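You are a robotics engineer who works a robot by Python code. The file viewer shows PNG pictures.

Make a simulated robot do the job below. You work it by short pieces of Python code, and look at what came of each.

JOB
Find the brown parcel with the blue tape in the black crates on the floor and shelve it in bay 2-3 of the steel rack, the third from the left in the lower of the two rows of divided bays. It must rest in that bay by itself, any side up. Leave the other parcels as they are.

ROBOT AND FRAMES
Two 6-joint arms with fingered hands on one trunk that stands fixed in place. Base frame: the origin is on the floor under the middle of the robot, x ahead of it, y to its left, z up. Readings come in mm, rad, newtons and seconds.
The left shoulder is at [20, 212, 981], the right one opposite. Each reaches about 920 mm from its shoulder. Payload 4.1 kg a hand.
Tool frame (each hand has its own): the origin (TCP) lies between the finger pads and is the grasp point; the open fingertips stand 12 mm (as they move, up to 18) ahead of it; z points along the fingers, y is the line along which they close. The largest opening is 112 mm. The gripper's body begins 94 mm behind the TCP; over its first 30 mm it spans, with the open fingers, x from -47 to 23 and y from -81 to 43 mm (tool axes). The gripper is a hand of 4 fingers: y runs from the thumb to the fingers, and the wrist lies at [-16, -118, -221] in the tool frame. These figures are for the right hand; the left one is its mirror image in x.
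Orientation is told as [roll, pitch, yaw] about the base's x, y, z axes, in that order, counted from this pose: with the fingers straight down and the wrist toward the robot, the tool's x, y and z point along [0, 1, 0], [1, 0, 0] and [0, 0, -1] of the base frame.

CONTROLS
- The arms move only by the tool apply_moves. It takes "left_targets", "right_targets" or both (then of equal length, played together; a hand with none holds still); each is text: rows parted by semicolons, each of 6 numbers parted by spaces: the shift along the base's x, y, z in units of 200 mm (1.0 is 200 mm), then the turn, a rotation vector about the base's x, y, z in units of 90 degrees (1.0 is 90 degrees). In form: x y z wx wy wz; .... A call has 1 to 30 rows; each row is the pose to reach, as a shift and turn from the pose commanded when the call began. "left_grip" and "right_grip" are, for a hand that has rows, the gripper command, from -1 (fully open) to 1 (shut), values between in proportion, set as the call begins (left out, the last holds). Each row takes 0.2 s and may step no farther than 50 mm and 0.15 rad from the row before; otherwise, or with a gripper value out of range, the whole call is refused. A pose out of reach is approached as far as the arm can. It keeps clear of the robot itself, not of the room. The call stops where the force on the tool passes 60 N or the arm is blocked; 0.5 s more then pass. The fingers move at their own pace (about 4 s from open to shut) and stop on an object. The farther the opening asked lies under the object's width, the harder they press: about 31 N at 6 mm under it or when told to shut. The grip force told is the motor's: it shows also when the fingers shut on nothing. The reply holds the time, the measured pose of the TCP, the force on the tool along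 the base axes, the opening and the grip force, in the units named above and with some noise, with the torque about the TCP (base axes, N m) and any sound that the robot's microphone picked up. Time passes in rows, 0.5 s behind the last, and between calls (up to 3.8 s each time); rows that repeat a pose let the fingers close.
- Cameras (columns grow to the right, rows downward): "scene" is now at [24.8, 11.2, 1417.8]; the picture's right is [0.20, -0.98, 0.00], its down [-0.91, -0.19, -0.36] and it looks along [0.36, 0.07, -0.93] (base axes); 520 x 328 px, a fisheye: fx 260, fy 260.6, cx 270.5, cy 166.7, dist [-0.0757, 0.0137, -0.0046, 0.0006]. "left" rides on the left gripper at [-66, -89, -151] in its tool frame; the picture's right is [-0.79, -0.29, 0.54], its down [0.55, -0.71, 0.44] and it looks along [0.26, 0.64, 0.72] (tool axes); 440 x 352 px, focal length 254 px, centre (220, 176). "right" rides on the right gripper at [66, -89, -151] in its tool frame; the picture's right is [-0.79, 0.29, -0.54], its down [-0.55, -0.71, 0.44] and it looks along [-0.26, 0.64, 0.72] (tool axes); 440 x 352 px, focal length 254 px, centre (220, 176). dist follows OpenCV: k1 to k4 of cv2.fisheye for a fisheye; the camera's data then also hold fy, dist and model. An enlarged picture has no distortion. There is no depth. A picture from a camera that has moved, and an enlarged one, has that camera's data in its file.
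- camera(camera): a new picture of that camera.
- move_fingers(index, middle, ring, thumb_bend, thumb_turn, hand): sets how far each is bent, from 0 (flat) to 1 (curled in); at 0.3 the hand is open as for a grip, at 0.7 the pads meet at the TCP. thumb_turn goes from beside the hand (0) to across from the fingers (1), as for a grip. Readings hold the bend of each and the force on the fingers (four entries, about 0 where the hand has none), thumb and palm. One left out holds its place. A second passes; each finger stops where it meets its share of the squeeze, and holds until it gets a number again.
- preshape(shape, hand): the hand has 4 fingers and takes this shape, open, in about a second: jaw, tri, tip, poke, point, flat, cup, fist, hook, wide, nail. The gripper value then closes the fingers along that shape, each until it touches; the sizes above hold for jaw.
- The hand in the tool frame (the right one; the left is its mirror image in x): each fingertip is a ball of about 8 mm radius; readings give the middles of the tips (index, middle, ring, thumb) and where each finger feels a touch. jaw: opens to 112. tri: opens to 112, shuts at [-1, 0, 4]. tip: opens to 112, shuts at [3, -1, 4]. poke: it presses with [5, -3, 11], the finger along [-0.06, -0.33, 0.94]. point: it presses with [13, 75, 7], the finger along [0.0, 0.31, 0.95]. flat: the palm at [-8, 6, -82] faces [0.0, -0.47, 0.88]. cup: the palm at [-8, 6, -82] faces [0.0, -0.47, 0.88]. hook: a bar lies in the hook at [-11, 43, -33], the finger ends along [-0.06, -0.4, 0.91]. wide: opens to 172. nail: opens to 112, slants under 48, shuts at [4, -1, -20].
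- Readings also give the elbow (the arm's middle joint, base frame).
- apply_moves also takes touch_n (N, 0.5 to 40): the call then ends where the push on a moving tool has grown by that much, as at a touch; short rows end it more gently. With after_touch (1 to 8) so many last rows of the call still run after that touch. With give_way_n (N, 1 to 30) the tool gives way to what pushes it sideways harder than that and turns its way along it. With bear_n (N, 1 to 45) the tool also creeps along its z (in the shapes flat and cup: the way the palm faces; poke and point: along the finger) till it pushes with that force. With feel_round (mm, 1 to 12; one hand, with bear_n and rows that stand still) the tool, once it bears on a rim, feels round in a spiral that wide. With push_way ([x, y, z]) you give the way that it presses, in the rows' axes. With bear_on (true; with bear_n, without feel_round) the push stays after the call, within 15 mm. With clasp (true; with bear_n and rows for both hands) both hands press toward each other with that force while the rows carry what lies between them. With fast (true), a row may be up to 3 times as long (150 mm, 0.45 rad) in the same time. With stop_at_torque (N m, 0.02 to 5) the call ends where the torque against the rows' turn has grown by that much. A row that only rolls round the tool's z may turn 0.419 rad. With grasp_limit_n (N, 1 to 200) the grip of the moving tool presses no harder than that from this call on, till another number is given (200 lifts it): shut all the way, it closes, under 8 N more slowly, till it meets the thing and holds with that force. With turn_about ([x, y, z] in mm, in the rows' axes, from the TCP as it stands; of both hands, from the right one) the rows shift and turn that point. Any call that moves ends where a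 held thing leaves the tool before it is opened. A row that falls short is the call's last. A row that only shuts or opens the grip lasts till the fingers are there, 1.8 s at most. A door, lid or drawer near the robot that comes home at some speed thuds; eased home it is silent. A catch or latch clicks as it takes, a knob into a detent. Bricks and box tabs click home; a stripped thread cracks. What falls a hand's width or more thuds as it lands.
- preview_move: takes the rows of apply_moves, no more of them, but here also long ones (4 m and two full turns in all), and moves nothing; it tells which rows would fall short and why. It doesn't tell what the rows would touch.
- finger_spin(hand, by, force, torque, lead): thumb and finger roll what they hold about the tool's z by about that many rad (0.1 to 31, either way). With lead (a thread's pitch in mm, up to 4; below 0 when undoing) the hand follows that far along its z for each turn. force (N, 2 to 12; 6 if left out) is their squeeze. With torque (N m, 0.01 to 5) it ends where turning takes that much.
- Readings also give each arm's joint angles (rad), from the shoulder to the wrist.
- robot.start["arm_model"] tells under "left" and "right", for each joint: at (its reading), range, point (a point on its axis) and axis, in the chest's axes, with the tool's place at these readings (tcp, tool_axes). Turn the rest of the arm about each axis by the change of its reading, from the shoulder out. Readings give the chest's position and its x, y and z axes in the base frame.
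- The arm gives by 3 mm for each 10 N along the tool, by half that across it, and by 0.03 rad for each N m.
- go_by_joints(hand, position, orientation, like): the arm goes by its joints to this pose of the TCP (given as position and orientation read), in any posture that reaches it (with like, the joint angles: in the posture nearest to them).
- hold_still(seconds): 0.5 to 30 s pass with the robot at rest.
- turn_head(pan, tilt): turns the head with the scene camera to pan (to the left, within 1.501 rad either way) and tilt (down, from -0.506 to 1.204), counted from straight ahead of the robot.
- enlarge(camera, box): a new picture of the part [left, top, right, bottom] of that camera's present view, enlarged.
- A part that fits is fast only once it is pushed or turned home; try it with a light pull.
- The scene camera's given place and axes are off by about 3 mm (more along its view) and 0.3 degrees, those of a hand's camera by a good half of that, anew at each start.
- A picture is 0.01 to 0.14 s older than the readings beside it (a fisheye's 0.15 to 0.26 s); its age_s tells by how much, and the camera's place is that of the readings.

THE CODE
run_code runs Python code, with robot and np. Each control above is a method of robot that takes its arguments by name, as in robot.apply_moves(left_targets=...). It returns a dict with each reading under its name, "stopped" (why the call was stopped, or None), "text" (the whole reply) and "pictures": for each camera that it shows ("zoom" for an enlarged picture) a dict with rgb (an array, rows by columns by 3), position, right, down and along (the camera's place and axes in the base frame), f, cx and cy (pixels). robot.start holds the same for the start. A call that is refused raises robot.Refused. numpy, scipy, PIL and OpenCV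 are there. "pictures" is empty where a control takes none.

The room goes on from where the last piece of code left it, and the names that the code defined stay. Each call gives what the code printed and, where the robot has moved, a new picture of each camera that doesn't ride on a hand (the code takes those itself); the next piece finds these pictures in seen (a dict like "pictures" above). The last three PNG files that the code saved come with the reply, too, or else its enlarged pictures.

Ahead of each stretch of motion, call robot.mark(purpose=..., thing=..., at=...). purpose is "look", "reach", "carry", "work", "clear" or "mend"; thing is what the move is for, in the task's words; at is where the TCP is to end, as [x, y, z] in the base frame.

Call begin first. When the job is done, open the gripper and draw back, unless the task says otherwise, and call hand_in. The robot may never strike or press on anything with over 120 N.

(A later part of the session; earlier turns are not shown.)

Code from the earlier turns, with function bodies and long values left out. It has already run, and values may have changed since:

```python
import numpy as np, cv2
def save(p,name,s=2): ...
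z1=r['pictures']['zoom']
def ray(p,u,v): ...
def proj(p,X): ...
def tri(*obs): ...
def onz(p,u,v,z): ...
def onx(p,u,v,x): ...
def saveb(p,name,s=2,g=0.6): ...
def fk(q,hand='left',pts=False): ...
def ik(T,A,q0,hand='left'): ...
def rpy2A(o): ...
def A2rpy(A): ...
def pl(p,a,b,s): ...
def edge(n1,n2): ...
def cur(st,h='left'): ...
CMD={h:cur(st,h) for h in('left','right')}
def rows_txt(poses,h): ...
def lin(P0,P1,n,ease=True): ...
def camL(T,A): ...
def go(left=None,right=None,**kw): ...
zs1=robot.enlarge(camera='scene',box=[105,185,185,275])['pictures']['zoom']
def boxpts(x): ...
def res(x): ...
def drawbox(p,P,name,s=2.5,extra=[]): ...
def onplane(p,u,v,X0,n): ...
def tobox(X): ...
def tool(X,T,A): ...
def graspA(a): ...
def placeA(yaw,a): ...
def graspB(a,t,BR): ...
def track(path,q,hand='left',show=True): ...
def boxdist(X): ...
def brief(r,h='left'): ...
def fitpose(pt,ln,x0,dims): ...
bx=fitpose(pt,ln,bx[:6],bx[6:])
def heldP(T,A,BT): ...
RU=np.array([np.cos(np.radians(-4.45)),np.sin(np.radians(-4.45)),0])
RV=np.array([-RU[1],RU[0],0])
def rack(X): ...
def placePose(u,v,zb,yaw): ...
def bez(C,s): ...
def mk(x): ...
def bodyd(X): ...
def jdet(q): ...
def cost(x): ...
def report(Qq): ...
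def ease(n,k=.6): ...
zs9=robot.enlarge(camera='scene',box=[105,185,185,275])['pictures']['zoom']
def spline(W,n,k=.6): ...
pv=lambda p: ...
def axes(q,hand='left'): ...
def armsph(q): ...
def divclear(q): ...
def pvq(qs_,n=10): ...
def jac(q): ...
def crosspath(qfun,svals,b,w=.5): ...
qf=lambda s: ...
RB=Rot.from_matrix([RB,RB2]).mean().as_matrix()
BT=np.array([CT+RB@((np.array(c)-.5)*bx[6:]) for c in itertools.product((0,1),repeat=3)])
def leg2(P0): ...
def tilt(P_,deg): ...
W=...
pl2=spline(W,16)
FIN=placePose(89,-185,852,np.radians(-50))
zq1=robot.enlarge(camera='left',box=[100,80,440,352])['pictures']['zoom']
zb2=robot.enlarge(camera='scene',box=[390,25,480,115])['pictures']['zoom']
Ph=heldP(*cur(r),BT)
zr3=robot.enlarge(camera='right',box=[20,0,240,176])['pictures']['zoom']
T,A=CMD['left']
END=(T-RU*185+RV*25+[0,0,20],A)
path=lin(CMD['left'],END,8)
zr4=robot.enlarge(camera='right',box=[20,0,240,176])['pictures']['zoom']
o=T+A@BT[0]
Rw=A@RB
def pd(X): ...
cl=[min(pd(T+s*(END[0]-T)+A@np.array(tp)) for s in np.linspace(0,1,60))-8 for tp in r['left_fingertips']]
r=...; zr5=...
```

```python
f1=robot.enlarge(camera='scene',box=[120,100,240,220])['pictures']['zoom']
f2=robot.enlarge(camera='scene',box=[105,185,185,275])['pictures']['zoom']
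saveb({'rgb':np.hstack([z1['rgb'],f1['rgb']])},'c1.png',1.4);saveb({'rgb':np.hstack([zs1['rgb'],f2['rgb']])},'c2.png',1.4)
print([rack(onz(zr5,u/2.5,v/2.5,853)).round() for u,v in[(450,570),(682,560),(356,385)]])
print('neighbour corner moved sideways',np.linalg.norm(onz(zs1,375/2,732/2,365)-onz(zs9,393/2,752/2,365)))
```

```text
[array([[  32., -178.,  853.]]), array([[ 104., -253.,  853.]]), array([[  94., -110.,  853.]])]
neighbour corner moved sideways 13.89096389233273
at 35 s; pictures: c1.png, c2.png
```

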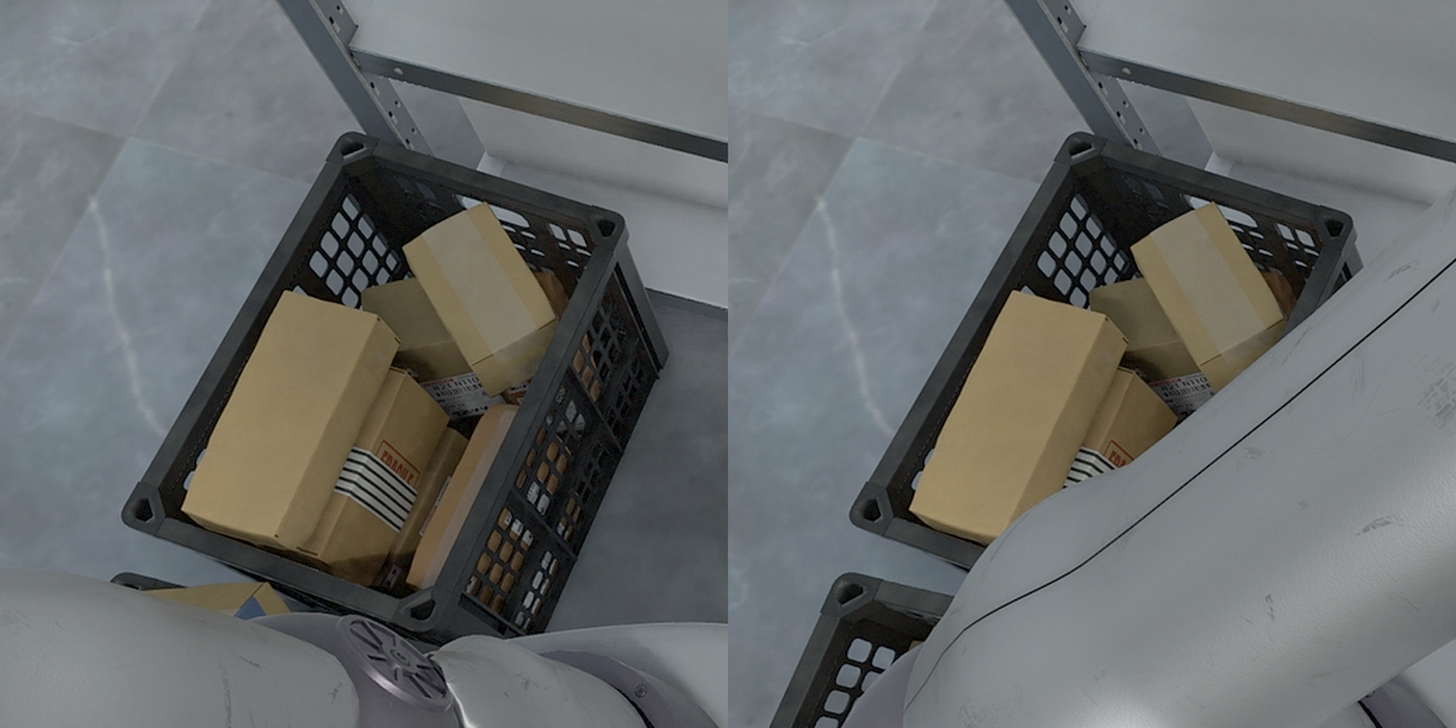

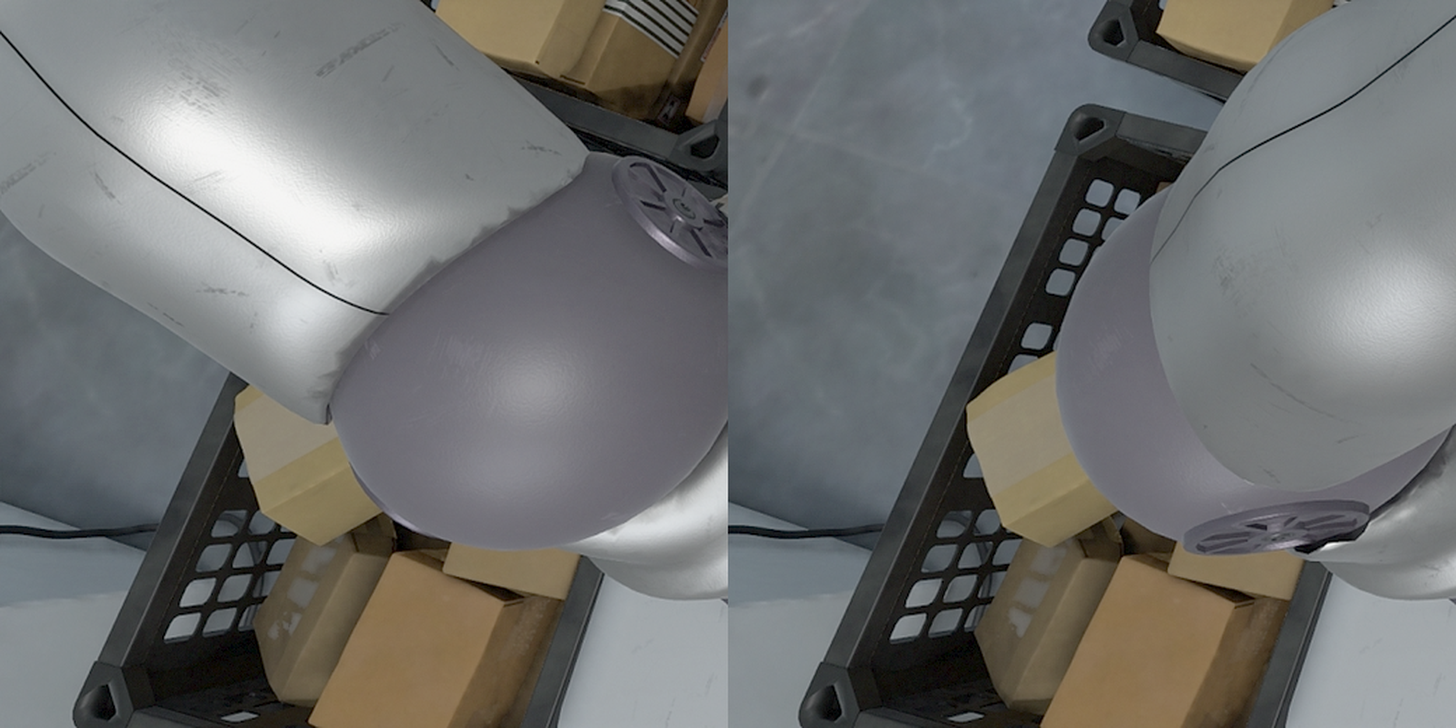

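Request:
hand_in()

```text
Handed in.
```

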